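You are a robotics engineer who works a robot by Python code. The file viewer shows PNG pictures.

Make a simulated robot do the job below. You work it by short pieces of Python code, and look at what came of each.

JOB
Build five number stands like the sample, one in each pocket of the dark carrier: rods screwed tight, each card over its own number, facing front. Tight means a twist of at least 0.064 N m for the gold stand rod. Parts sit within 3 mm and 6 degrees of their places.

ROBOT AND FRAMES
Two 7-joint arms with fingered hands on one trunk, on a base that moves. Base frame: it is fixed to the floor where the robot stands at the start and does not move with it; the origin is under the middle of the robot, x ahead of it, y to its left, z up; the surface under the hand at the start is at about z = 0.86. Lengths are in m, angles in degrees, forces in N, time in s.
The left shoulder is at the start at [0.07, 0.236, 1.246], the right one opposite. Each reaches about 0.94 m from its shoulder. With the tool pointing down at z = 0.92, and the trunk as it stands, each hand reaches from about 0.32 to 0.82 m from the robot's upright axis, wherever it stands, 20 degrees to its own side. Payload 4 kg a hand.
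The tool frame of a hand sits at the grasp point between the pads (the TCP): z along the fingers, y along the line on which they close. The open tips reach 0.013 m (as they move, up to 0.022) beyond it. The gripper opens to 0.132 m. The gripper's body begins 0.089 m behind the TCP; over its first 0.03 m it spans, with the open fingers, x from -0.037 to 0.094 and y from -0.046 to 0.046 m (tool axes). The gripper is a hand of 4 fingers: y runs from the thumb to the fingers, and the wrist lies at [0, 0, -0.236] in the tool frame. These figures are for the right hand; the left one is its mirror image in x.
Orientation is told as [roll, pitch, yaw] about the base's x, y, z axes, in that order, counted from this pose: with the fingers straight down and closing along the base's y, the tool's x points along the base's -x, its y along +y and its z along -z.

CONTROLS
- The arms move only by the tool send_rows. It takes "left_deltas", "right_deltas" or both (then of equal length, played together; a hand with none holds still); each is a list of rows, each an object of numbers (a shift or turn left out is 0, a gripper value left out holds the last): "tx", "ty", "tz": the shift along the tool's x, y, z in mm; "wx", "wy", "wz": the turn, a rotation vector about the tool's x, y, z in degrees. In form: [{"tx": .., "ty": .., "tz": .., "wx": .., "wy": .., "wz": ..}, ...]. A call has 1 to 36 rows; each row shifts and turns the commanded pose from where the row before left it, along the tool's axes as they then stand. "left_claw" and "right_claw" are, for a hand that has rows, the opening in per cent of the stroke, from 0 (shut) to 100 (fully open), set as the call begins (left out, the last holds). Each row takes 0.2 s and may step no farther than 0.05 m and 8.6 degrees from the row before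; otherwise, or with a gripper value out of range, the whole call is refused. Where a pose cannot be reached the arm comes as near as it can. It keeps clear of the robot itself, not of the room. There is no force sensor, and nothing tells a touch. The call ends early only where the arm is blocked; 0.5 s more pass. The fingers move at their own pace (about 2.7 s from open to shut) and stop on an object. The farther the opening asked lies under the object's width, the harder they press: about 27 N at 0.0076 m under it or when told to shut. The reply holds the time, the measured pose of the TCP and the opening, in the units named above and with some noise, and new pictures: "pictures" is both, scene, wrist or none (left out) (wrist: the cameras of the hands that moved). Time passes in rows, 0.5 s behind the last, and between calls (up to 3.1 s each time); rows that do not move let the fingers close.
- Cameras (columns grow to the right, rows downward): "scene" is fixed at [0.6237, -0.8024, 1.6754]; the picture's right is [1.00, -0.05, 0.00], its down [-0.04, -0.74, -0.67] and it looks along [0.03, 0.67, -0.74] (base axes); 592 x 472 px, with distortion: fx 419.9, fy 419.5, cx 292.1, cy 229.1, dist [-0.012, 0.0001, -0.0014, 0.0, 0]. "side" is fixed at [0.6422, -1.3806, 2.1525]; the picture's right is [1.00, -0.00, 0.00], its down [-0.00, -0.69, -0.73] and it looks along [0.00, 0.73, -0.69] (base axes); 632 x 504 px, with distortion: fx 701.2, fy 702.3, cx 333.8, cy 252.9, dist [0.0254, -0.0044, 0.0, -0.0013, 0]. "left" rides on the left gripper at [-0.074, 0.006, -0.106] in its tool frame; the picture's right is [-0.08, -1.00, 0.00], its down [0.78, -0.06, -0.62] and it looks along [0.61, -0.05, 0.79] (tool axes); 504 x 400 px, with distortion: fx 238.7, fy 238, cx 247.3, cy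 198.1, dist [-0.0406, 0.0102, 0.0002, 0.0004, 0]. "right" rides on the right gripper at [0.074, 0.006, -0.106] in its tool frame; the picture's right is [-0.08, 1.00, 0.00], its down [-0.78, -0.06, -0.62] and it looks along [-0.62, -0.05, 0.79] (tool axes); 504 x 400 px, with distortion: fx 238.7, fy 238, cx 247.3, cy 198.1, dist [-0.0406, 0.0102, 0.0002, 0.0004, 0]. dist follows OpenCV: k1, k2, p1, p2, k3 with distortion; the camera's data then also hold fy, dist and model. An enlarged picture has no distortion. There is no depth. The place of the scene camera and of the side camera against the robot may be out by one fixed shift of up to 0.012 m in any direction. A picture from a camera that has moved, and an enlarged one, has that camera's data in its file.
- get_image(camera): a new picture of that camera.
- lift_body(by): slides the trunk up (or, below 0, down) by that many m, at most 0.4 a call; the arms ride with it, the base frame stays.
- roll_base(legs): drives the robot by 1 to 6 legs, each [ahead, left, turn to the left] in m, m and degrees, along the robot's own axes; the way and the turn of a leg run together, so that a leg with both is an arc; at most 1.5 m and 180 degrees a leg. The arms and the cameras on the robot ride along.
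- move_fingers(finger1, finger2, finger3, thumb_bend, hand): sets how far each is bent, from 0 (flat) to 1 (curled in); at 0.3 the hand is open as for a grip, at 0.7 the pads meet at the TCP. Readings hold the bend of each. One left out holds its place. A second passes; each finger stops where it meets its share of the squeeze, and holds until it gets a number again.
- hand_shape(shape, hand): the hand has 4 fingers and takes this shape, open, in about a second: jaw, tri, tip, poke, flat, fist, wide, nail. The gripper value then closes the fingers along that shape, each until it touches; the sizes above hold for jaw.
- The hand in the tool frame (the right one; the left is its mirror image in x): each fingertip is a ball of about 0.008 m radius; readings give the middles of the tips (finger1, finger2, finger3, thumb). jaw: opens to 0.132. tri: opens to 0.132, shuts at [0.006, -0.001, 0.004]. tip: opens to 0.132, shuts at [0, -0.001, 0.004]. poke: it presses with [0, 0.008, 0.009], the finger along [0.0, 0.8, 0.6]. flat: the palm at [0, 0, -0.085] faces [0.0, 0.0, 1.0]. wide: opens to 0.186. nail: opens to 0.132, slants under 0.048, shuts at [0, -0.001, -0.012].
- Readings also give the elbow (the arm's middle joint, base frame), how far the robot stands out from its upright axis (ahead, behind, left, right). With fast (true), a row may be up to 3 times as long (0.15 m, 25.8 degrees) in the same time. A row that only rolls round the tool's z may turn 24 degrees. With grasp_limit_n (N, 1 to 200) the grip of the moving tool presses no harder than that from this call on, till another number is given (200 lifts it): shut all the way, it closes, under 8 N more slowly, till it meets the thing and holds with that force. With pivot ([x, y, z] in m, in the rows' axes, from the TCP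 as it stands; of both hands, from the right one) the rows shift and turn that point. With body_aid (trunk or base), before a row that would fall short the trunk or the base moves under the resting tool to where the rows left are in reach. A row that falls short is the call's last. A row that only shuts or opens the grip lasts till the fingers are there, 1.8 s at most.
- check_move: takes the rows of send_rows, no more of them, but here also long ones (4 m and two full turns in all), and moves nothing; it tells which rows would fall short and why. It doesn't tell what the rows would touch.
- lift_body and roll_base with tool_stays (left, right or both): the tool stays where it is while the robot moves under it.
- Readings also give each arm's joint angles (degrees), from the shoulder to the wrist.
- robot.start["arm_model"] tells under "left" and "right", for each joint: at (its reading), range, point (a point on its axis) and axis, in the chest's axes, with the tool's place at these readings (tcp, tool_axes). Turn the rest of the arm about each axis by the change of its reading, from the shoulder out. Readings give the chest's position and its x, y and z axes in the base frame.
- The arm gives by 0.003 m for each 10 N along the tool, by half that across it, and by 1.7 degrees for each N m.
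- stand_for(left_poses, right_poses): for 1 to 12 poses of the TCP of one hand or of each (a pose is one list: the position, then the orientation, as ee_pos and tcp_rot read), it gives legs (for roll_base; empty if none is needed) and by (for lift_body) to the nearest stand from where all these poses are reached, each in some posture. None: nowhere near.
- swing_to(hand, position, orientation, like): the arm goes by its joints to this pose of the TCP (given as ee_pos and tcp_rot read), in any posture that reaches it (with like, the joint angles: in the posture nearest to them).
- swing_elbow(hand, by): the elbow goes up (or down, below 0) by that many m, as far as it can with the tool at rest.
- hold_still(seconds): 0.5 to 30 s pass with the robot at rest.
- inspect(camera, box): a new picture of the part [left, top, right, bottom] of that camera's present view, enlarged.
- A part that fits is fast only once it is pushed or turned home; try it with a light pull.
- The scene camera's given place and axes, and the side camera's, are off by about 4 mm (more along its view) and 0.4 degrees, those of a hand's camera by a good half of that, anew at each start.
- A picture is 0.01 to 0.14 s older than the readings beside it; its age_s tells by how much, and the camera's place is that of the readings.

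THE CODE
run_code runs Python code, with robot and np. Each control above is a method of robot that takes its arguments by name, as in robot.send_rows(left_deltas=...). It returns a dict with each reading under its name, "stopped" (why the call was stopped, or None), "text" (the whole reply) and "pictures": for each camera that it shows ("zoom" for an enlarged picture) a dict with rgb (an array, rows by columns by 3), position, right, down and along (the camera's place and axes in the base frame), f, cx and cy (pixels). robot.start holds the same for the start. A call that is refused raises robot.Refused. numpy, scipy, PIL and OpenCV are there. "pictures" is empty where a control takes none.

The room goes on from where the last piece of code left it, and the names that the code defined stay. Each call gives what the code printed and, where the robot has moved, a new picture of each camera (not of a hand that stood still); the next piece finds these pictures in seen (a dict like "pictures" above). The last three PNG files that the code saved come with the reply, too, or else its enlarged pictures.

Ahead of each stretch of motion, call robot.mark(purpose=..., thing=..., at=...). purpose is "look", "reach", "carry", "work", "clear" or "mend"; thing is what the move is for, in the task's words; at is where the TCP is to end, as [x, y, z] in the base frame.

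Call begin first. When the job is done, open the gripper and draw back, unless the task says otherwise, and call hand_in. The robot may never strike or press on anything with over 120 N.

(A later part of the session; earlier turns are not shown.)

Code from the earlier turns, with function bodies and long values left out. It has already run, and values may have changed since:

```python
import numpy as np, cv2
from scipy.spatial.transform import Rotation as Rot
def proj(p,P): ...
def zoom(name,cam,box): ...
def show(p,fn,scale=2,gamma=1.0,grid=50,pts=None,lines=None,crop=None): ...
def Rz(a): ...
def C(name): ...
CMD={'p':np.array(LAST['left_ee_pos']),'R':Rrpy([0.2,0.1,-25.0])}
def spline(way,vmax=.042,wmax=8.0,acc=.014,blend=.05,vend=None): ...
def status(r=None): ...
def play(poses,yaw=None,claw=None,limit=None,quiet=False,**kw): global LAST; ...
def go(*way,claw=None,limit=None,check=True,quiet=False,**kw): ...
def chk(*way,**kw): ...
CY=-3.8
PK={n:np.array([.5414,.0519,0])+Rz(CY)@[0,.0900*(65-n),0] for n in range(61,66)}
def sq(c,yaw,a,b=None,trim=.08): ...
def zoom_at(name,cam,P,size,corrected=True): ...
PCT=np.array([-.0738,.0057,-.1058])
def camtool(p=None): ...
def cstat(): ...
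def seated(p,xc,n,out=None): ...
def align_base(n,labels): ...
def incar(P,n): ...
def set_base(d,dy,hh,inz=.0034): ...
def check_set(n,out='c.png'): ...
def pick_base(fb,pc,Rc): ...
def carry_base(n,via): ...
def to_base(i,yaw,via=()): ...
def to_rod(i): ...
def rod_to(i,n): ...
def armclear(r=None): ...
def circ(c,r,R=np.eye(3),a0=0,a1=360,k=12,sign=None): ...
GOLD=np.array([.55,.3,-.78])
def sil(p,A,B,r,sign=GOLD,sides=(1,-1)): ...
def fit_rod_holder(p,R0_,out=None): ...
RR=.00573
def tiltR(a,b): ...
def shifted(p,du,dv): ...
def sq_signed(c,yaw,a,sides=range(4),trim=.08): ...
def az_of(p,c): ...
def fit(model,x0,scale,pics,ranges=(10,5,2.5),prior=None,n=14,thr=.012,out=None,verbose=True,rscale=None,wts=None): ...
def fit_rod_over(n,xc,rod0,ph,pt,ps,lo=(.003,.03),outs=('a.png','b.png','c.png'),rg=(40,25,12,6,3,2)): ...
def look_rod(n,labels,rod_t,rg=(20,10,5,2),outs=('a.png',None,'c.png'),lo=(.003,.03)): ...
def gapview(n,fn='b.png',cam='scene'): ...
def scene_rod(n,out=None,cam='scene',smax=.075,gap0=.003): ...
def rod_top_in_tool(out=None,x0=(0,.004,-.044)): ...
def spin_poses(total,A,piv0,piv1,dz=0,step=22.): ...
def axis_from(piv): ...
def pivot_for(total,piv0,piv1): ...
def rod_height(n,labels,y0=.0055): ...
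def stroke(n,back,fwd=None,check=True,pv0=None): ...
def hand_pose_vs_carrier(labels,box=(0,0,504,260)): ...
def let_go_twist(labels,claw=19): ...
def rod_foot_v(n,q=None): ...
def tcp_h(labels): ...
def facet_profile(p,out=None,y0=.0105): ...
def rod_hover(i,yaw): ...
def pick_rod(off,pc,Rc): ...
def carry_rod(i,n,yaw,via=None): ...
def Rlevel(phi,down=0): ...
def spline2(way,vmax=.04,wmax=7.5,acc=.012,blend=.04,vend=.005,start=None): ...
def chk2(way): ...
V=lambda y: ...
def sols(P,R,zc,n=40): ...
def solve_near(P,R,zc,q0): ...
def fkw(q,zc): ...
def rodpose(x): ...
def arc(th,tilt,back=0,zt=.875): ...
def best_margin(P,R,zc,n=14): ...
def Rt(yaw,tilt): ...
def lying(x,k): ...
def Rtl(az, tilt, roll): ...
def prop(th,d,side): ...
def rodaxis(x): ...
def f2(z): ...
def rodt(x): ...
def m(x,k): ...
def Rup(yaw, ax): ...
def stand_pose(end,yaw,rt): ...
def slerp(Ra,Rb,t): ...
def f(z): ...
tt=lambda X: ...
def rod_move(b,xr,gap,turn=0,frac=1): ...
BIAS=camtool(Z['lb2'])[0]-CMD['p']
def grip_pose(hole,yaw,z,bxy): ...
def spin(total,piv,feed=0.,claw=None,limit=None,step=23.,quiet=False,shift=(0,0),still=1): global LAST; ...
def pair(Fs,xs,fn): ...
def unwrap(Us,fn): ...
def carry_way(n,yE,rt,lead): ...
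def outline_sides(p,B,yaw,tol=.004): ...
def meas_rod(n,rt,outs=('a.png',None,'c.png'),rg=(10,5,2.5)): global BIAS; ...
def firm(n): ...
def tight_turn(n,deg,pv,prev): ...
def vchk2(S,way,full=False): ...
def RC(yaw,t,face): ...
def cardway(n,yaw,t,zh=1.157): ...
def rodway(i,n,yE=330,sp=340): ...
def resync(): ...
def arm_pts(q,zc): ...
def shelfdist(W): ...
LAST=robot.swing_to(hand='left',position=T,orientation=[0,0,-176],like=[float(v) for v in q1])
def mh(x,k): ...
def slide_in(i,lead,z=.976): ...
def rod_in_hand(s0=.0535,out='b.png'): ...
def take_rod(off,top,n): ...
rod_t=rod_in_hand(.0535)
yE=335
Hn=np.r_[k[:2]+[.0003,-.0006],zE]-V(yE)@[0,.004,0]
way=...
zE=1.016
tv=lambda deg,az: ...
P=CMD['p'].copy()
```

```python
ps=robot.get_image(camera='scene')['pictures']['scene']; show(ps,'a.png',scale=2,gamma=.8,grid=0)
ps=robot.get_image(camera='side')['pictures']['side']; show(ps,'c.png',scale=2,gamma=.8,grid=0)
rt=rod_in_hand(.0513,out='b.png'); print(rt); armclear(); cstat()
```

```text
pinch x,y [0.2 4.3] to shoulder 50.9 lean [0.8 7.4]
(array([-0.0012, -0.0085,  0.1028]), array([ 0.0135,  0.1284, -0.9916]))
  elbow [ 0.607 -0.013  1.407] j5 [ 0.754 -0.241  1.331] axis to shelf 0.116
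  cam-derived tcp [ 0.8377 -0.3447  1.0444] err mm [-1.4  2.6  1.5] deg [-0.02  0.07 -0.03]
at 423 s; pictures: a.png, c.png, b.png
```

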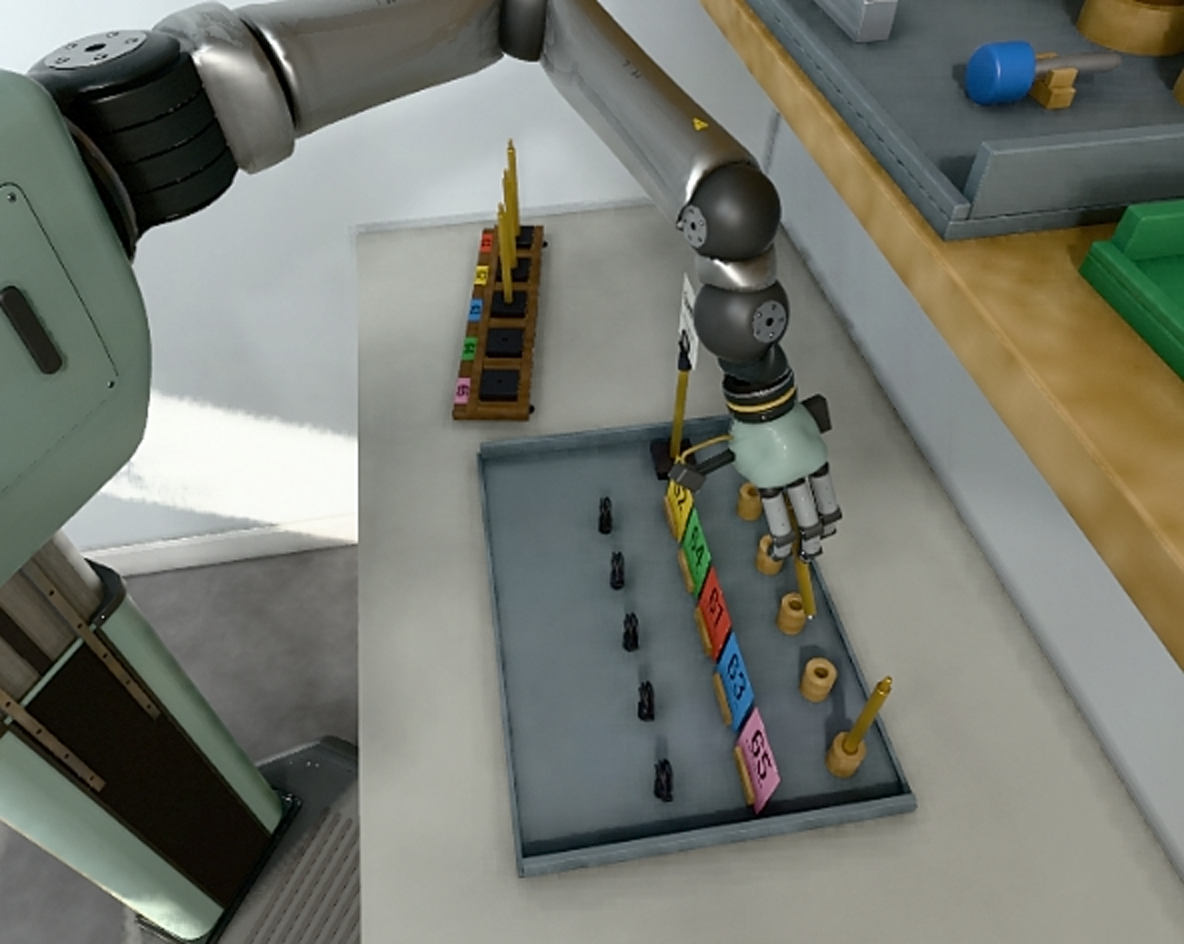

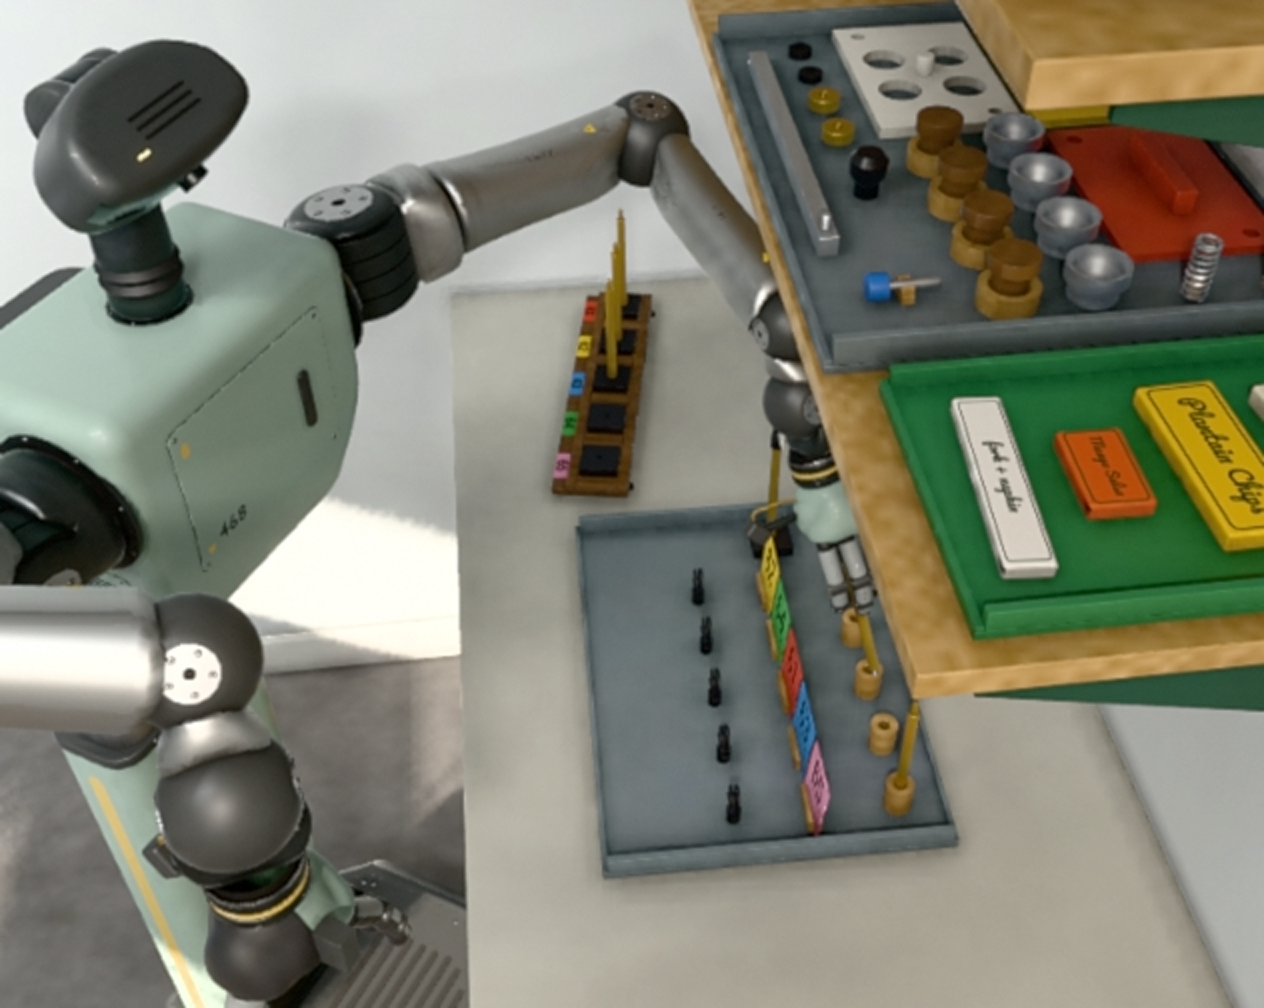

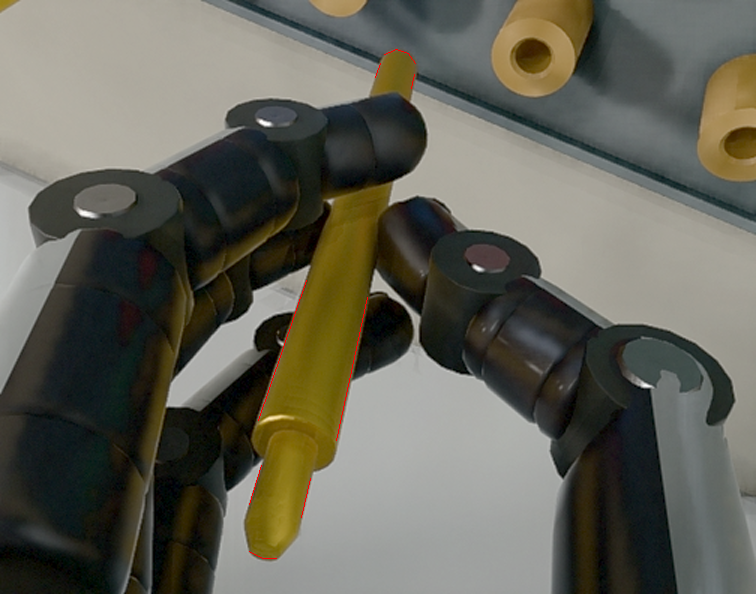

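```python
T=tv(25,-45)
yaw=330
G=np.r_[PK[64][:2]+[.0003,-.0006],1.016]-V(yaw)@[0,.004,0]
way=[([.825,-.335,1.066],197,T),([.72,-.30,1.068],205,T),([.64,-.19,1.05],240,T*.3),([.572,-.03,1.035],290),([*G[:2]+[0,-.02],1.03],yaw-3),(G,yaw)]
poses=spline(way,vend=.005); print(len(poses))
for P,R in poses:
    st=P+R@(rt[0]-rt[1]*.012); cam=P+R@PCT
    print(P.round(3),'stud',st.round(3),'cam',cam.round(3))
print(chk(*way,vend=.005))
```

```text
22
[ 0.832 -0.342  1.054] stud [ 0.863 -0.367  0.946] cam [ 0.734 -0.338  1.137]
[ 0.81  -0.331  1.064] stud [ 0.84  -0.356  0.956] cam [ 0.712 -0.329  1.148]
[ 0.771 -0.317  1.067] stud [ 0.801 -0.343  0.959] cam [ 0.674 -0.319  1.153]
[ 0.732 -0.3    1.067] stud [ 0.761 -0.326  0.958] cam [ 0.639 -0.308  1.155]
[ 0.703 -0.277  1.064] stud [ 0.727 -0.299  0.954] cam [ 0.617 -0.295  1.159]
[ 0.687 -0.255  1.061] stud [ 0.705 -0.273  0.948] cam [ 0.611 -0.283  1.161]
[ 0.671 -0.232  1.057] stud [ 0.683 -0.246  0.943] cam [ 0.606 -0.271  1.161]
[ 0.654 -0.21   1.053] stud [ 0.661 -0.22   0.939] cam [ 0.601 -0.258  1.16 ]
[ 0.64  -0.186  1.05 ] stud [ 0.642 -0.194  0.935] cam [ 0.599 -0.243  1.158]
[ 0.628 -0.161  1.047] stud [ 0.627 -0.168  0.932] cam [ 0.598 -0.224  1.156]
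[ 0.617 -0.136  1.045] stud [ 0.614 -0.142  0.93 ] cam [ 0.599 -0.203  1.154]
[ 0.606 -0.111  1.043] stud [ 0.602 -0.117  0.928] cam [ 0.6   -0.18   1.152]
[ 0.596 -0.086  1.04 ] stud [ 0.589 -0.091  0.925] cam [ 0.601 -0.156  1.149]
[ 0.585 -0.061  1.038] stud [ 0.577 -0.066  0.923] cam [ 0.602 -0.13   1.145]
[ 0.575 -0.034  1.036] stud [ 0.567 -0.039  0.921] cam [ 0.603 -0.102  1.142]
[ 0.568 -0.005  1.034] stud [ 0.559 -0.01   0.92 ] cam [ 0.605 -0.068  1.14 ]
[0.562 0.027 1.033] stud [0.554 0.02  0.918] cam [ 0.608 -0.031  1.139]
[0.556 0.059 1.032] stud [0.55  0.051 0.917] cam [0.61  0.008 1.138]
[0.551 0.091 1.031] stud [0.545 0.082 0.916] cam [0.611 0.048 1.137]
[0.547 0.117 1.027] stud [0.542 0.108 0.913] cam [0.611 0.081 1.133]
[0.546 0.134 1.019] stud [0.542 0.124 0.904] cam [0.612 0.101 1.125]
[0.546 0.138 1.016] stud [0.542 0.128 0.901] cam [0.612 0.106 1.122]
(22, 'every row is in reach')
at 423 s; pictures: scene, side
```

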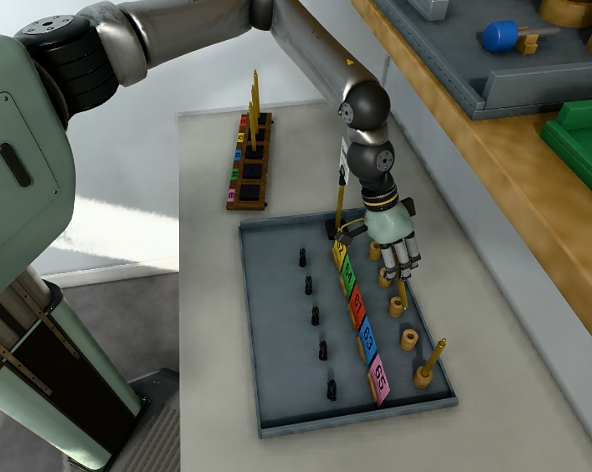

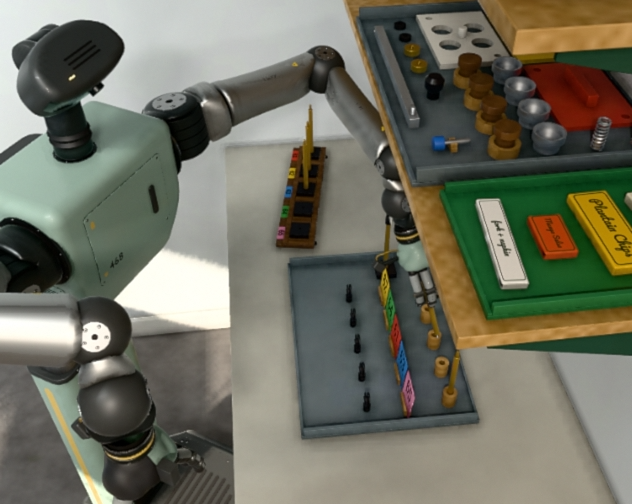

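```python
robot.mark(purpose='carry',thing='gold stand rod',at=[float(v) for v in G])
go(*way,vend=.005); armclear()
rod_t=rod_in_hand(.051); b,xr,x0=meas_rod(64,rod_t)
```

```text
t 427.8 pos [0.545  0.1404 1.0147] rot [0.3, 0.2, -30.2] err mm [-0.7  2.8 -1.3] deg [ 0.36  0.02 -0.2 ] gap 0.0002 
  q [72.1, 127.3, -99.9, 107.5, -63.7, 2.8, 154.8] elbow [0.2877, 0.1177, 1.4523] chest z 1.4001 stopped None
  elbow [0.29  0.121 1.451] j5 [0.543 0.137 1.329] axis to shelf 0.206
pinch x,y [0.1 4. ] to shoulder 50.3 lean [0.8 6.9]
base [ 0.5465  0.1408  0.8935 -1.0123] [0, 2, 3] shift [1.  2.7] 
by hand camera alone [-5.1 -8.3 17. ] [-6.1  2.7] | both [-3.92 -8.74 22.92] tilt [-5.98  3.47]
at 428 s; pictures: scene, left, side, b.png, a.png, c.png
```

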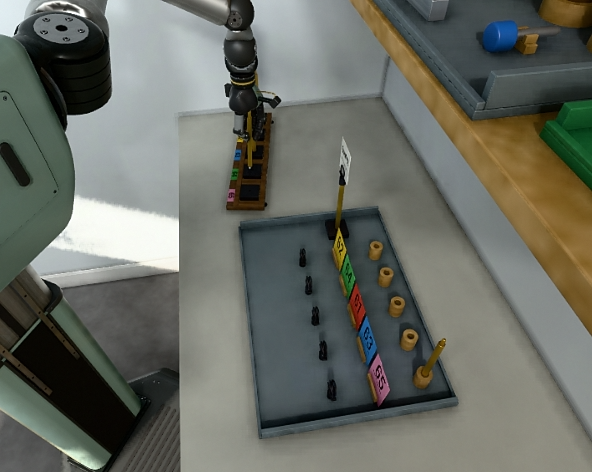

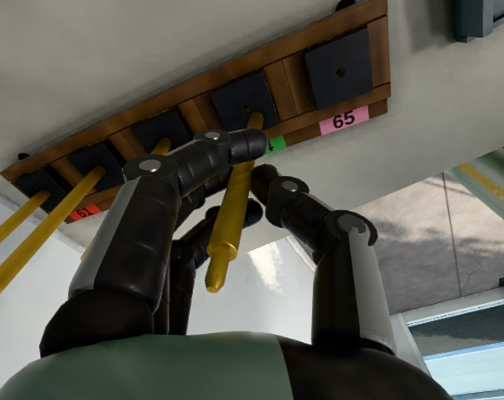

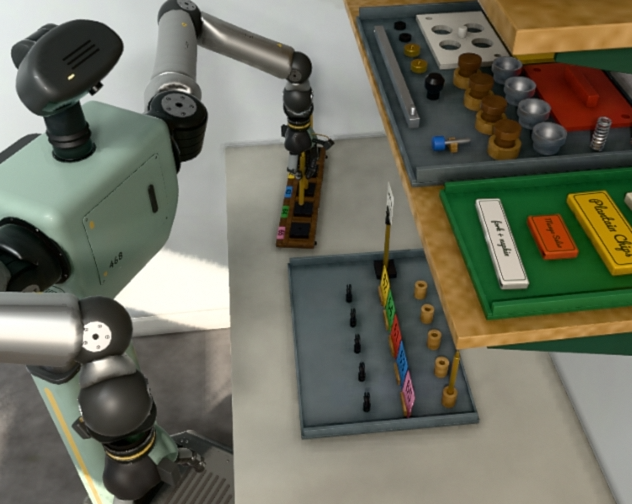

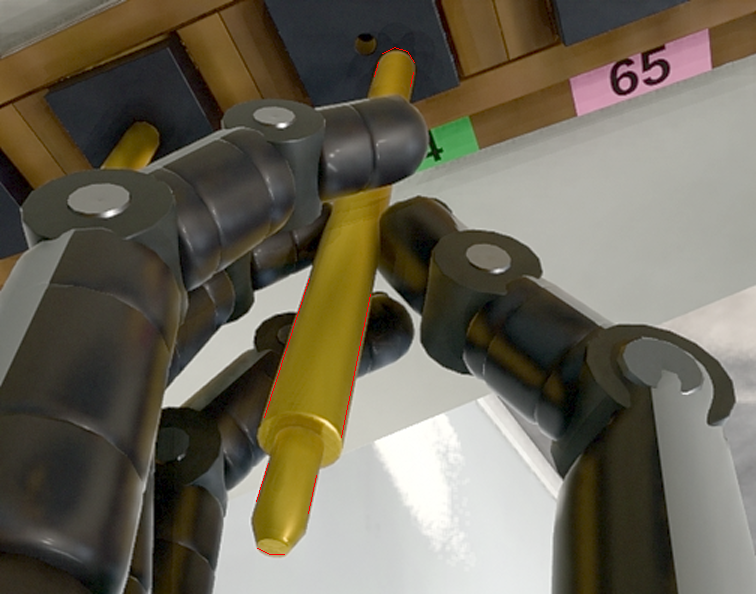

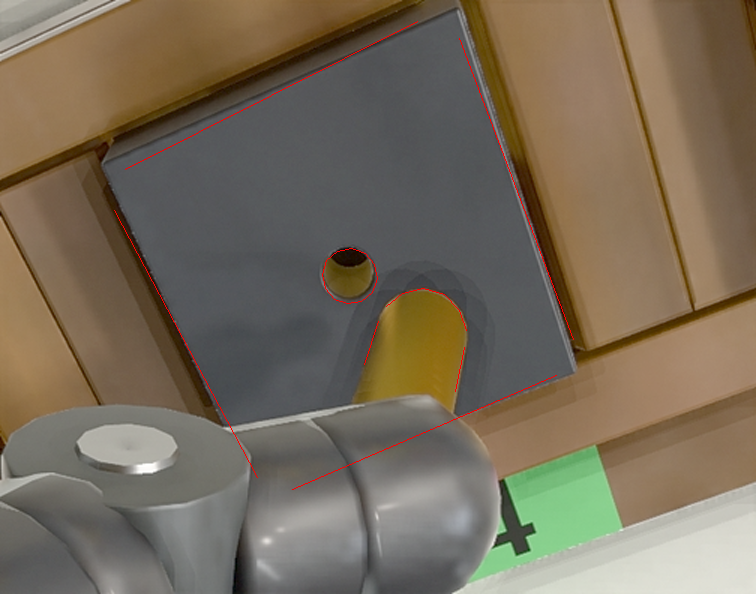

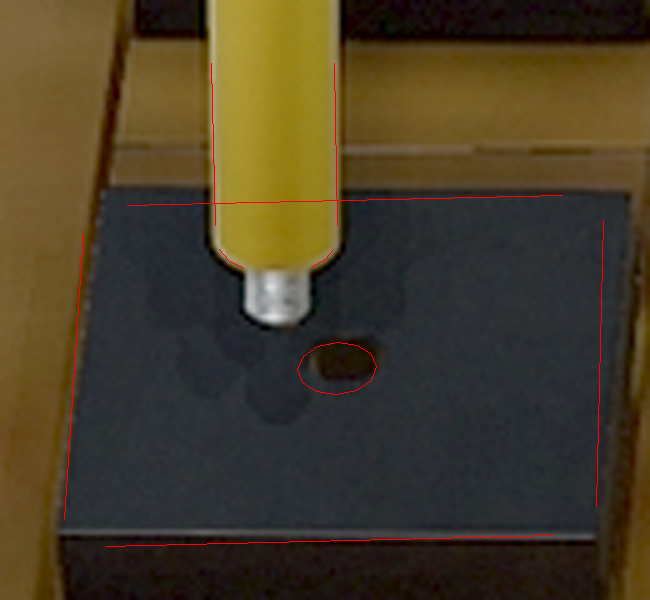

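```python
def meas_rod2(n,rt,outs=('a.png','c.png'),hole_uv=None):
    pl=robot.get_image(camera='left')['pictures']['left']; pc,Rc=camtool(pl); end=pc+Rc@rt[0]
    u,v=proj(pl,(end+np.r_[PK[n][:2],.8935])/2)[0]; w=110; v=max(v,w*.4)
    ph=zoom('lb2','left',[u-w/2,v-w*.397,u+w/2,v+w*.397]); ps=zoom_at('sc_g','scene',[*PK[n][:2],.95],.1); pc,Rc=camtool(ph)
    B0=np.r_[PK[n][:2]+[.0003,-.0009],.8935]; sd=outline_sides(ph,B0,CY,.008)
    b=fit(lambda x,k:(ph,sq_signed(x[:3],x[3],.0508,sides=sd)),[*B0,CY],[.001]*3+[1],[ph],ranges=(14,6,2),prior=[.004,.004,.00003,.05],thr=.008,verbose=False,n=20); B=b[:3]
    h=fit(lambda x,k:(ph,circ([x[0],x[1],.8935],x[2],k=12)),[B[0],B[1],.0034],[.001]*3,[ph],ranges=(5,3,2),prior=[.003,.003,.0003],thr=.004,verbose=False,n=4); print('edges',b,'hole',h)
    B=np.r_[h[:2],.8935]; b=np.r_[B,CY]
    eb=lambda:sq_signed(B,CY,.0508,sides=(3,1,0),trim=.1)+[(e[0],e[1],Rz(CY)@[0,1.,0],np.array([.3,.55,.8])) for e in[sq(B,CY,.0508)[2]]]
    sh=fit(lambda x,k:(shifted(ps,*x),eb()),[1,1],[1,1],[ps],ranges=(5,3,2),thr=.005,verbose=False)
    p2=shifted(ps,*sh); ax=Rc@rt[1]; end=pc+Rc@rt[0]; tl=[-np.degrees(np.arcsin(ax[1])),np.degrees(np.arctan2(ax[0],ax[2]))]
    def m(x,k):
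        R=tiltR(x[3],x[4]); o=B+x[:3]; at=lambda s:o+R[:,2]*s; p=(ph,p2)[k]
        v=np.array(p['position'])-o; v-=R[:,2]*(v@R[:,2]); v/=np.linalg.norm(v); Ra=np.c_[v,np.cross(R[:,2],v),R[:,2]]
        if k==0: return p,sil(p,at(.002),at(.017),RR)+circ(at(.0002),RR-.0002,Ra,-70,70,5,GOLD)
        return p,sil(p,at(.002),at(.02),RR)+sil(p,at(.03),at(.07),RR)+circ(at(.0002),RR-.0002,Ra,35,75,2,GOLD)+circ(at(.0002),RR-.0002,Ra,-75,-35,2,GOLD)
    x0=np.r_[end-B,tl]
    x=fit(m,x0,[.001]*3+[1,1],[ph,p2],ranges=(10,5,2.5),n=8,rscale=[1,.5],wts=[1,1.5],prior=[.003,.003,.0012,.25,.5],verbose=False)
    ex=sq(B,CY,.0508)+circ(B,h[2])
    show(ph,outs[0],scale=1.5,gamma=.6,grid=0,lines=[np.array(e[:2]) for e in ex+m(x,0)[1]])
    u,v=proj(p2,B+[0,0,.008])[0].astype(int); show(p2,outs[1],scale=5,gamma=.55,grid=0,crop=(u-65,v-60,u+65,v+60),lines=[np.array(e[:2]) for e in ex+m(x,1)[1]])
    print('shift',sh.round(1),'\nby hand camera alone',(x0[:3]*1000).round(1),np.round(tl,1),'| both',(x[:3]*1000).round(2),'tilt',x[3:].round(2))
    global BIAS; BIAS=pc-CMD['p']
    return b,x,x0
b,xr,x0=meas_rod2(64,rod_t)
```

```text
edges [ 0.5472  0.1412  0.8935 -3.8083] hole [0.547  0.1409 0.0035]
shift [1.5 1.8] 
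by hand camera alone [-5.6 -8.4 17. ] [-6.1  2.7] | both [-4.55 -8.79 22.45] tilt [-6.02  3.36]
at 428 s; pictures: a.png, c.png
```

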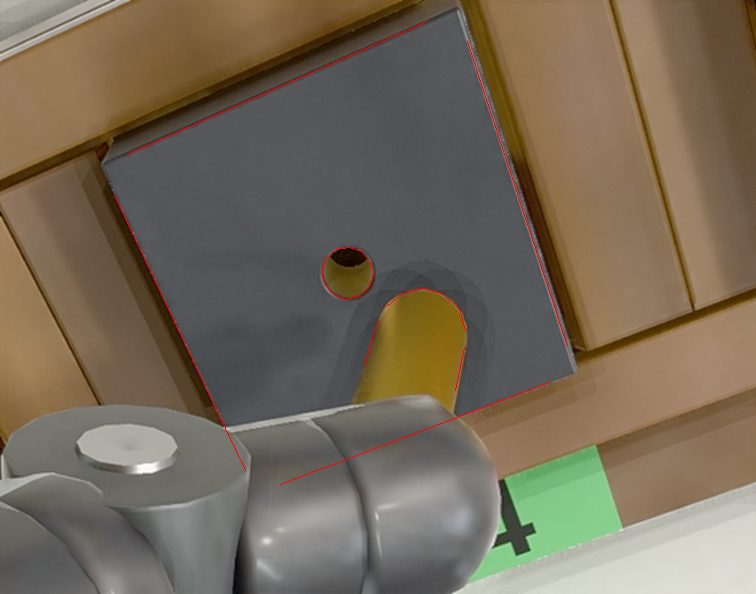

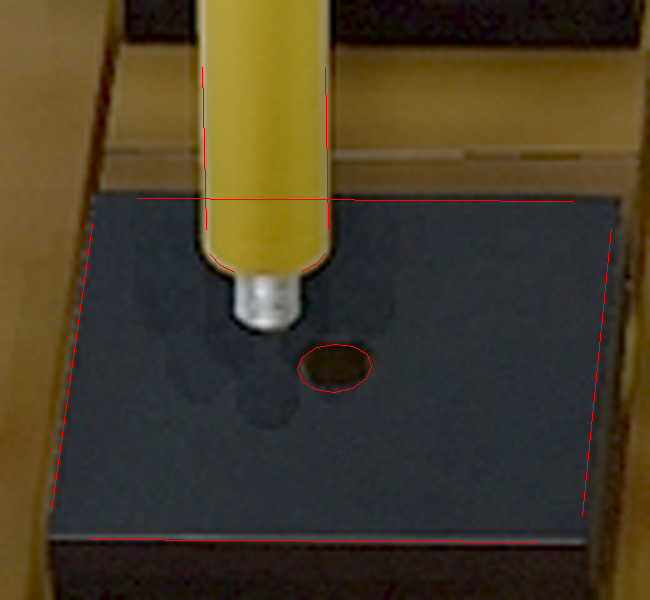

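```python
Pa,Ra=rod_move(b,xr,.0155); P0,R0=CMD['p'].copy(),CMD['R']
play([(P0+(Pa-P0)*t,slerp(R0,Ra,t)) for t in(.3,.75,1)])
rod_t=rod_in_hand(.0503); b,xr,x0=meas_rod2(64,rod_t)
```

```text
t 428.8 pos [0.5445 0.1382 1.0079] rot [7.0, 0.1, -30.1] err mm [ 0.   2.1 -1.3] deg [  1.86   3.11 -29.89] gap 0.0002 
  q [72.7, 129.6, -102.3, 113.7, -59.5, -6.3, 157.7] elbow [0.2764, 0.1126, 1.4551] chest z 1.4001 stopped None
pinch x,y [0.1 3.9] to shoulder 50.5 lean [0.8 6.9]
edges [ 0.548   0.1434  0.8935 -3.8066] hole [0.5479 0.1424 0.0034]
shift [0.3 4. ] 
by hand camera alone [-1.4 -1.6 10.8] [-0.4 -0.6] | both [-0.5  -2.72 16.25] tilt [-0.4  -0.21]
at 429 s; pictures: scene, left, side, b.png, a.png, c.png
```

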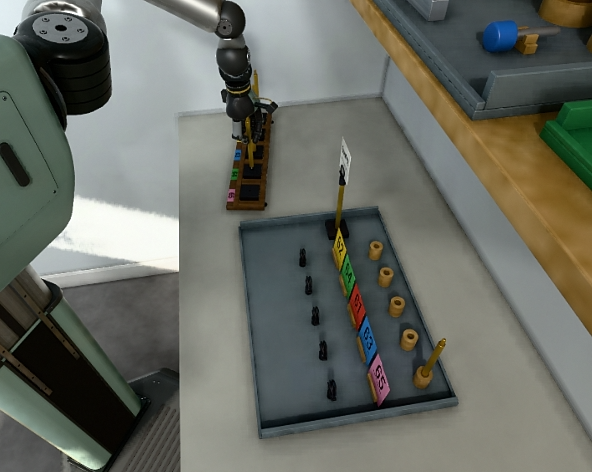

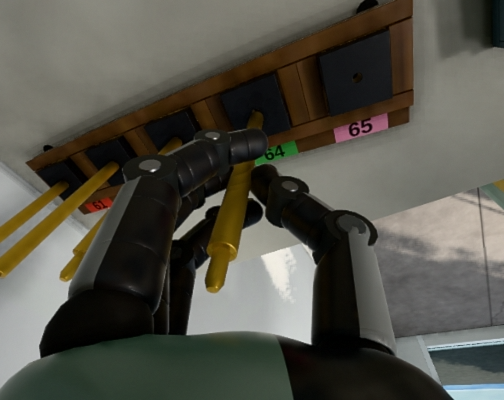

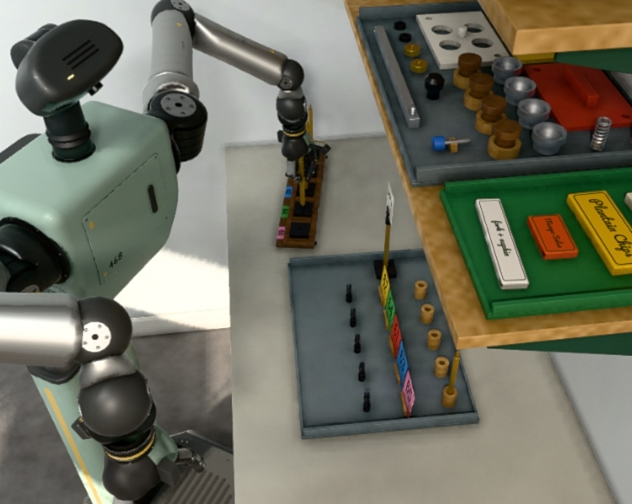

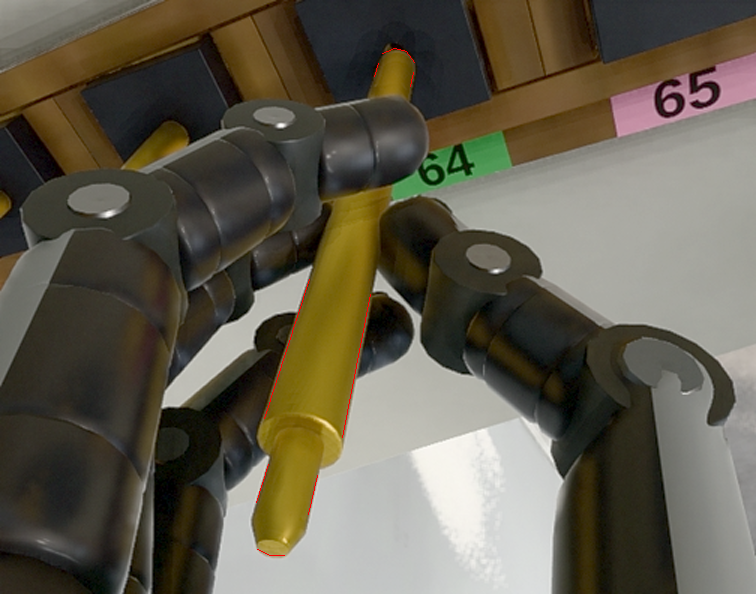

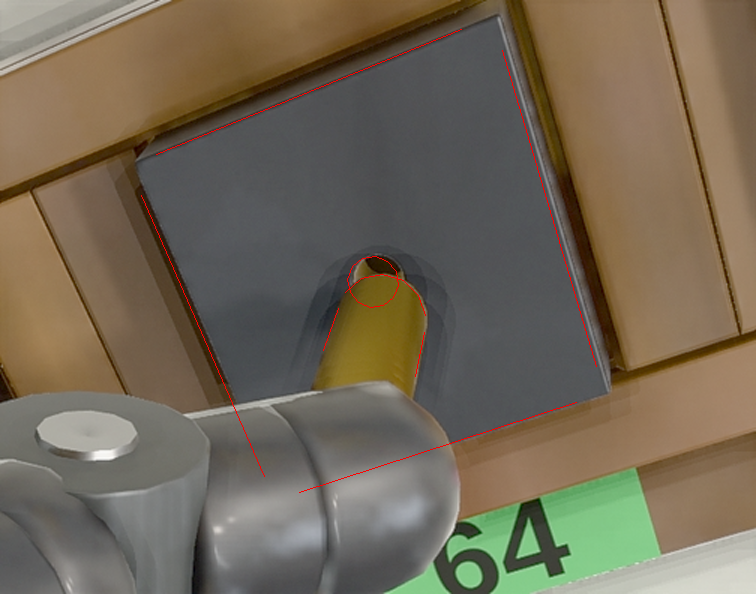

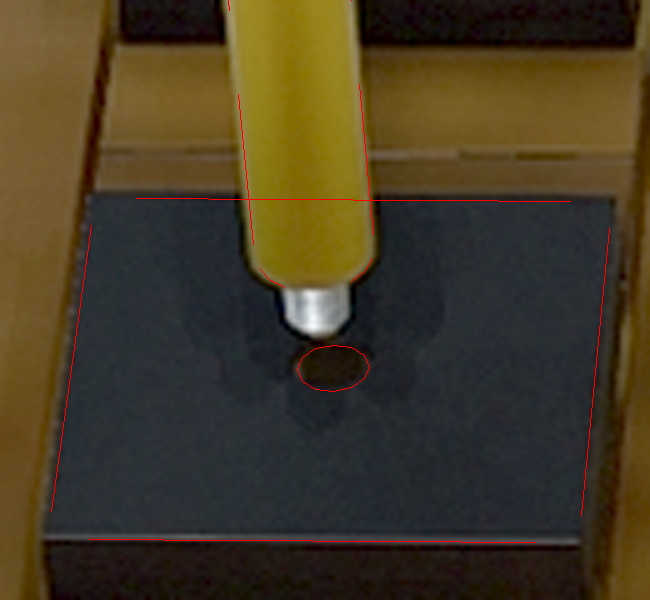

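```python
R0=np.diag([-1.,1,-1]); status()
xr[0]=-.0006; xr[1]=-.0023
play([rod_move(b,xr,g) for g in (.0135,.0115,.0095,.007,.0045,.003)])
scene_rod(64,out='c.png'); rod_t=rod_in_hand(.0503)
```

```text
t 428.8 pos [0.5445 0.1382 1.0079] rot [7.0, 0.1, -30.1] err mm [ 0.   2.1 -1.3] deg [ 0.09 -0.06 -0.11] gap 0.0002 
  q [72.7, 129.6, -102.3, 113.7, -59.5, -6.3, 157.7] elbow [0.2764, 0.1126, 1.4551] chest z 1.4001 stopped None
t 430.3 pos [0.5441 0.1399 1.0016] rot [7.6, 0.3, -30.1] err mm [-1.3  2.2  5.6] deg [ 0.31 -0.39 -0.11] gap 0.0002 
  q [73.2, 128.9, -103.5, 112.9, -58.8, -7.3, 157.4] elbow [0.2765, 0.116, 1.4467] chest z 1.3976 stopped None
stand 64 base xy mm [ 0.8 -2.6] yaw -4.2 | rod dx 0.32 gap 2.97 lean x 0.78
pinch x,y [0.1 4.1] to shoulder 52.0 lean [0.2 6.6]
at 430 s; pictures: scene, left, side, c.png, b.png
```

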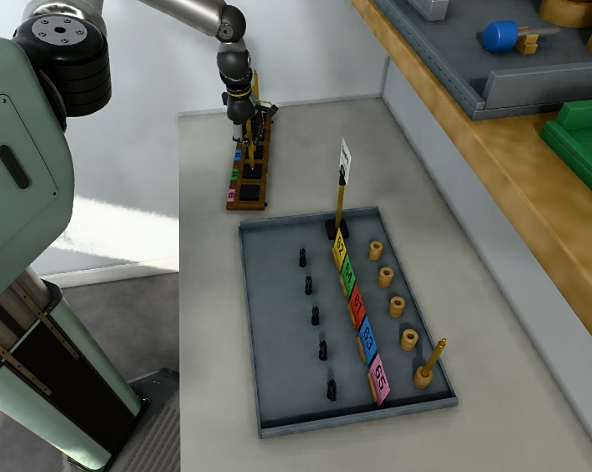

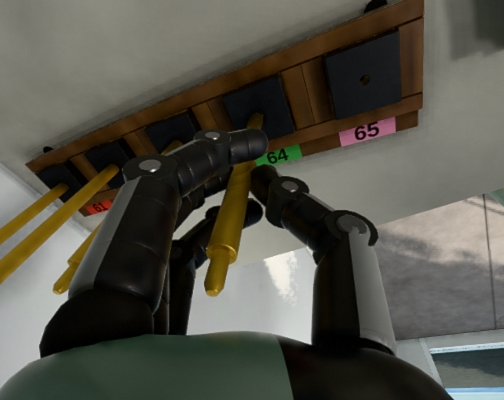

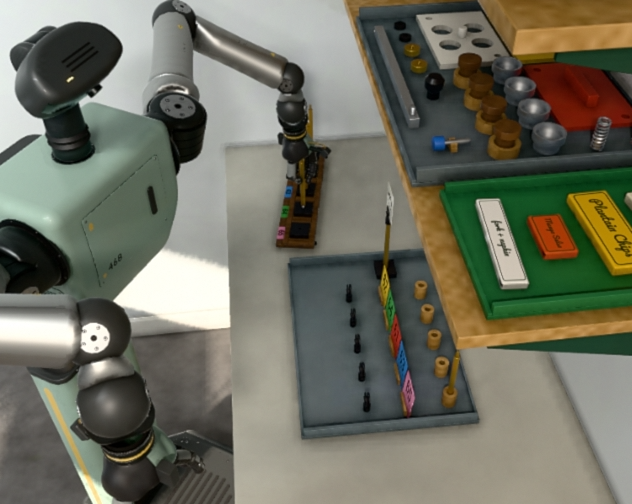

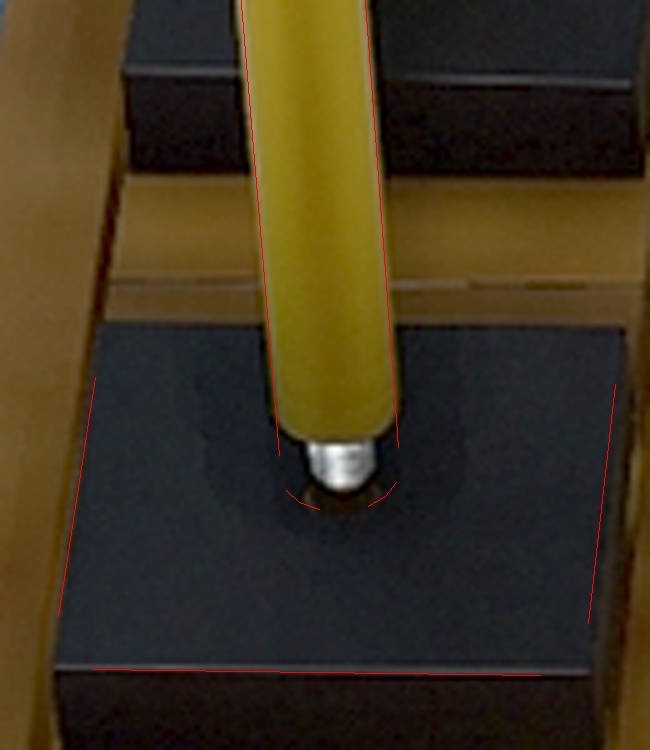

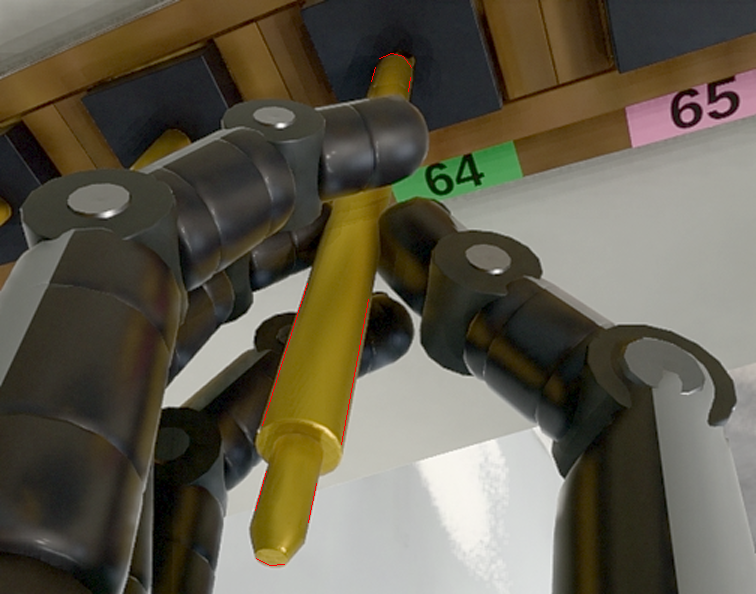

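```python
b,xr,x0=meas_rod2(64,rod_t)
q=zoom_at('side_g','side',[*PK[64][:2],.92],.1); u,v=proj(q,np.r_[PK[64][:2],.90])[0].astype(int); show(q,'b.png',scale=5,gamma=.55,grid=0,crop=(u-65,v-60,u+65,v+60))
```

```text
edges [ 0.5487  0.1433  0.8935 -3.8066] hole [0.5485 0.144  0.0034]
shift [-2.1  6.1] 
by hand camera alone [-0.4  1.   4.6] [ 0.8 -0.5] | both [ 0.97 -0.79 11.52] tilt [0.95 0.25]
at 430 s; pictures: a.png, c.png, b.png
```

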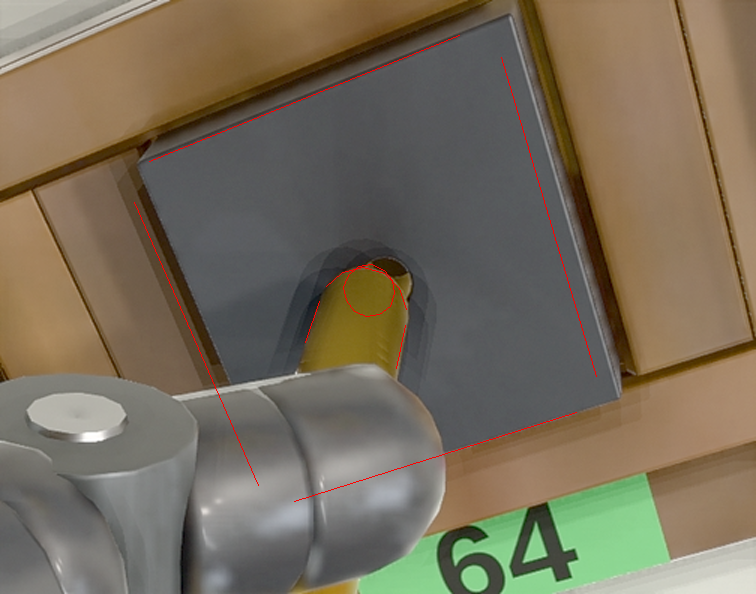

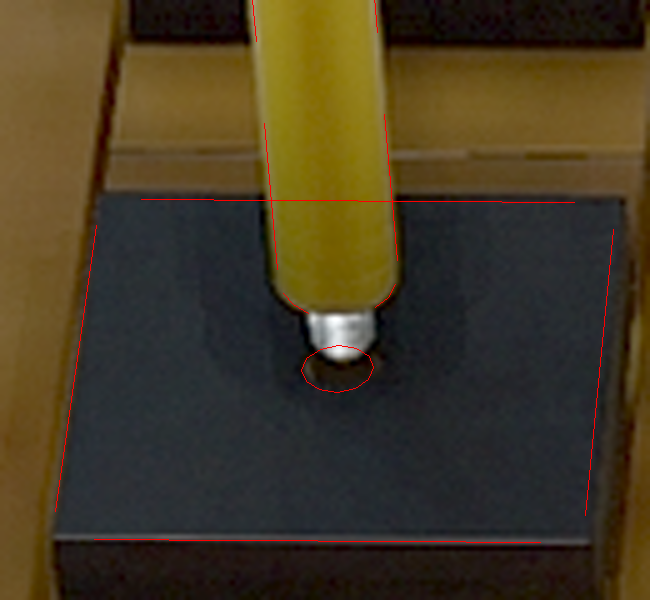

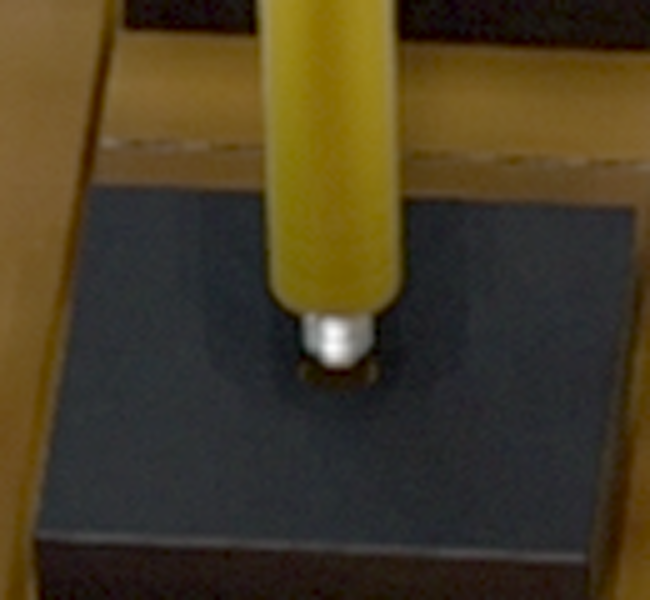

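```python
robot.mark(purpose='mend',thing='gold stand rod',at=[float(v) for v in CMD['p']])
P_,R_=CMD['p'].copy(),CMD['R']
play([(P_+np.array(d)/1000,R_) for d in((0,0,4),(-.1,-.6,7.5),(-.4,-2.1,7.8),(-.4,-2.1,7.),(-.4,-2.1,5.),(-.4,-2.1,3.),(-.4,-2.1,2.))])
scene_rod(64,out='c.png',gap0=.005); rod_t=rod_in_hand(.052)
```

```text
t 431.9 pos [0.5452 0.1387 0.9981] rot [7.2, 0.3, -30.1] err mm [0.2 3.1 0.1] deg [-0.04 -0.19 -0.11] gap 0.0002 
  q [73.0, 129.0, -103.7, 113.3, -58.6, -7.3, 157.6] elbow [0.2773, 0.1184, 1.4456] chest z 1.3974 stopped None
stand 64 base xy mm [ 0.9 -2.6] yaw -4.4 | rod dx -0.18 gap 5.7 lean x -0.12
pinch x,y [0.1 3.4] to shoulder 50.8 lean [0.8 6.5]
at 432 s; pictures: scene, side, c.png, b.png
```

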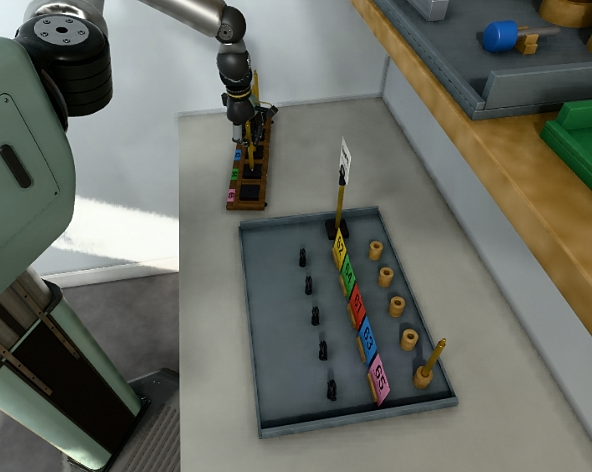

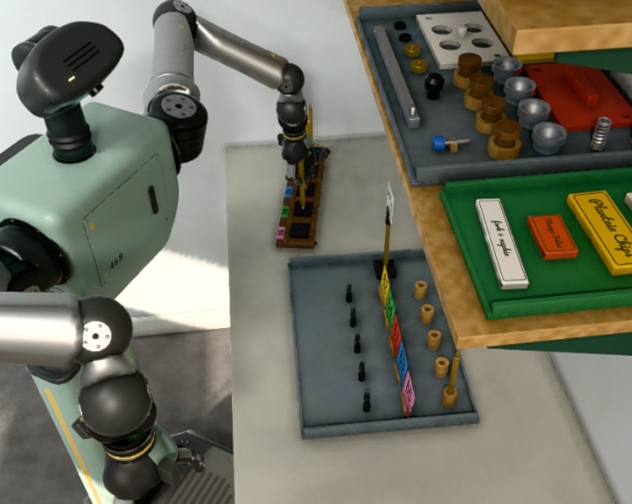

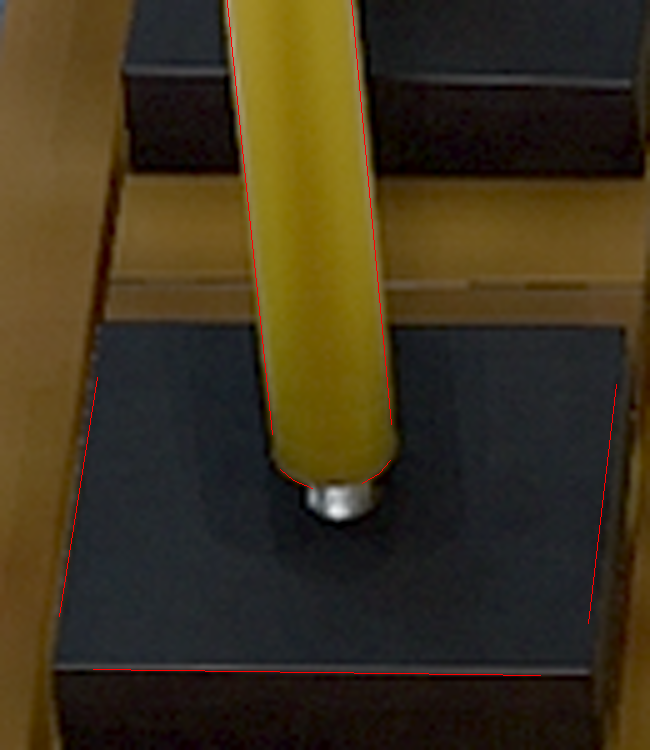

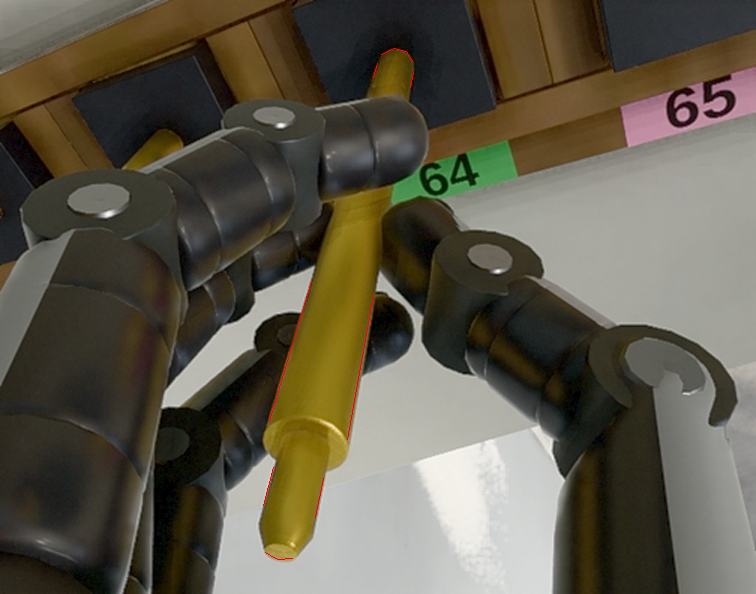

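```python
robot.mark(purpose='work',thing='gold stand rod',at=[float(v) for v in CMD['p']])
P_,R_=CMD['p'].copy(),CMD['R']; pin=np.array([0,.004,.0045]); pp=P_+R_@pin; Rv=V(330)
play([(pp-[0,0,.002*min(1,2*t)]-slerp(R_,Rv,t)@pin,slerp(R_,Rv,t)) for t in(.15,.45,.8,1)],yaw=330,quiet=True)
spin(270,[0,.0044],feed=.0008); status(); armclear(); scene_rod(64,out='c.png',gap0=.004)
```

```text
spin 270 rows 14 dt 3.2 J7 -101.2 tips [-0.0007, 0.0142, -0.011]
t 436.3 pos [0.5505 0.1419 0.9963] rot [0.1, 0.0, 60.0] err mm [-0.8  4.2  0.6] deg [0.05 0.09 0.  ] gap 0.0002 
  q [25.9, 122.7, -89.1, 108.4, -27.5, 12.9, -101.2] elbow [0.396, 0.0835, 1.5442] chest z 1.4017 stopped None
  elbow [0.393 0.088 1.546] j5 [0.543 0.128 1.311] axis to shelf 0.198
stand 64 base xy mm [ 1.  -0.7] yaw -5.5 | rod dx 0.56 gap 3.9 lean x 1.69
at 436 s; pictures: scene, left, side, c.png
```

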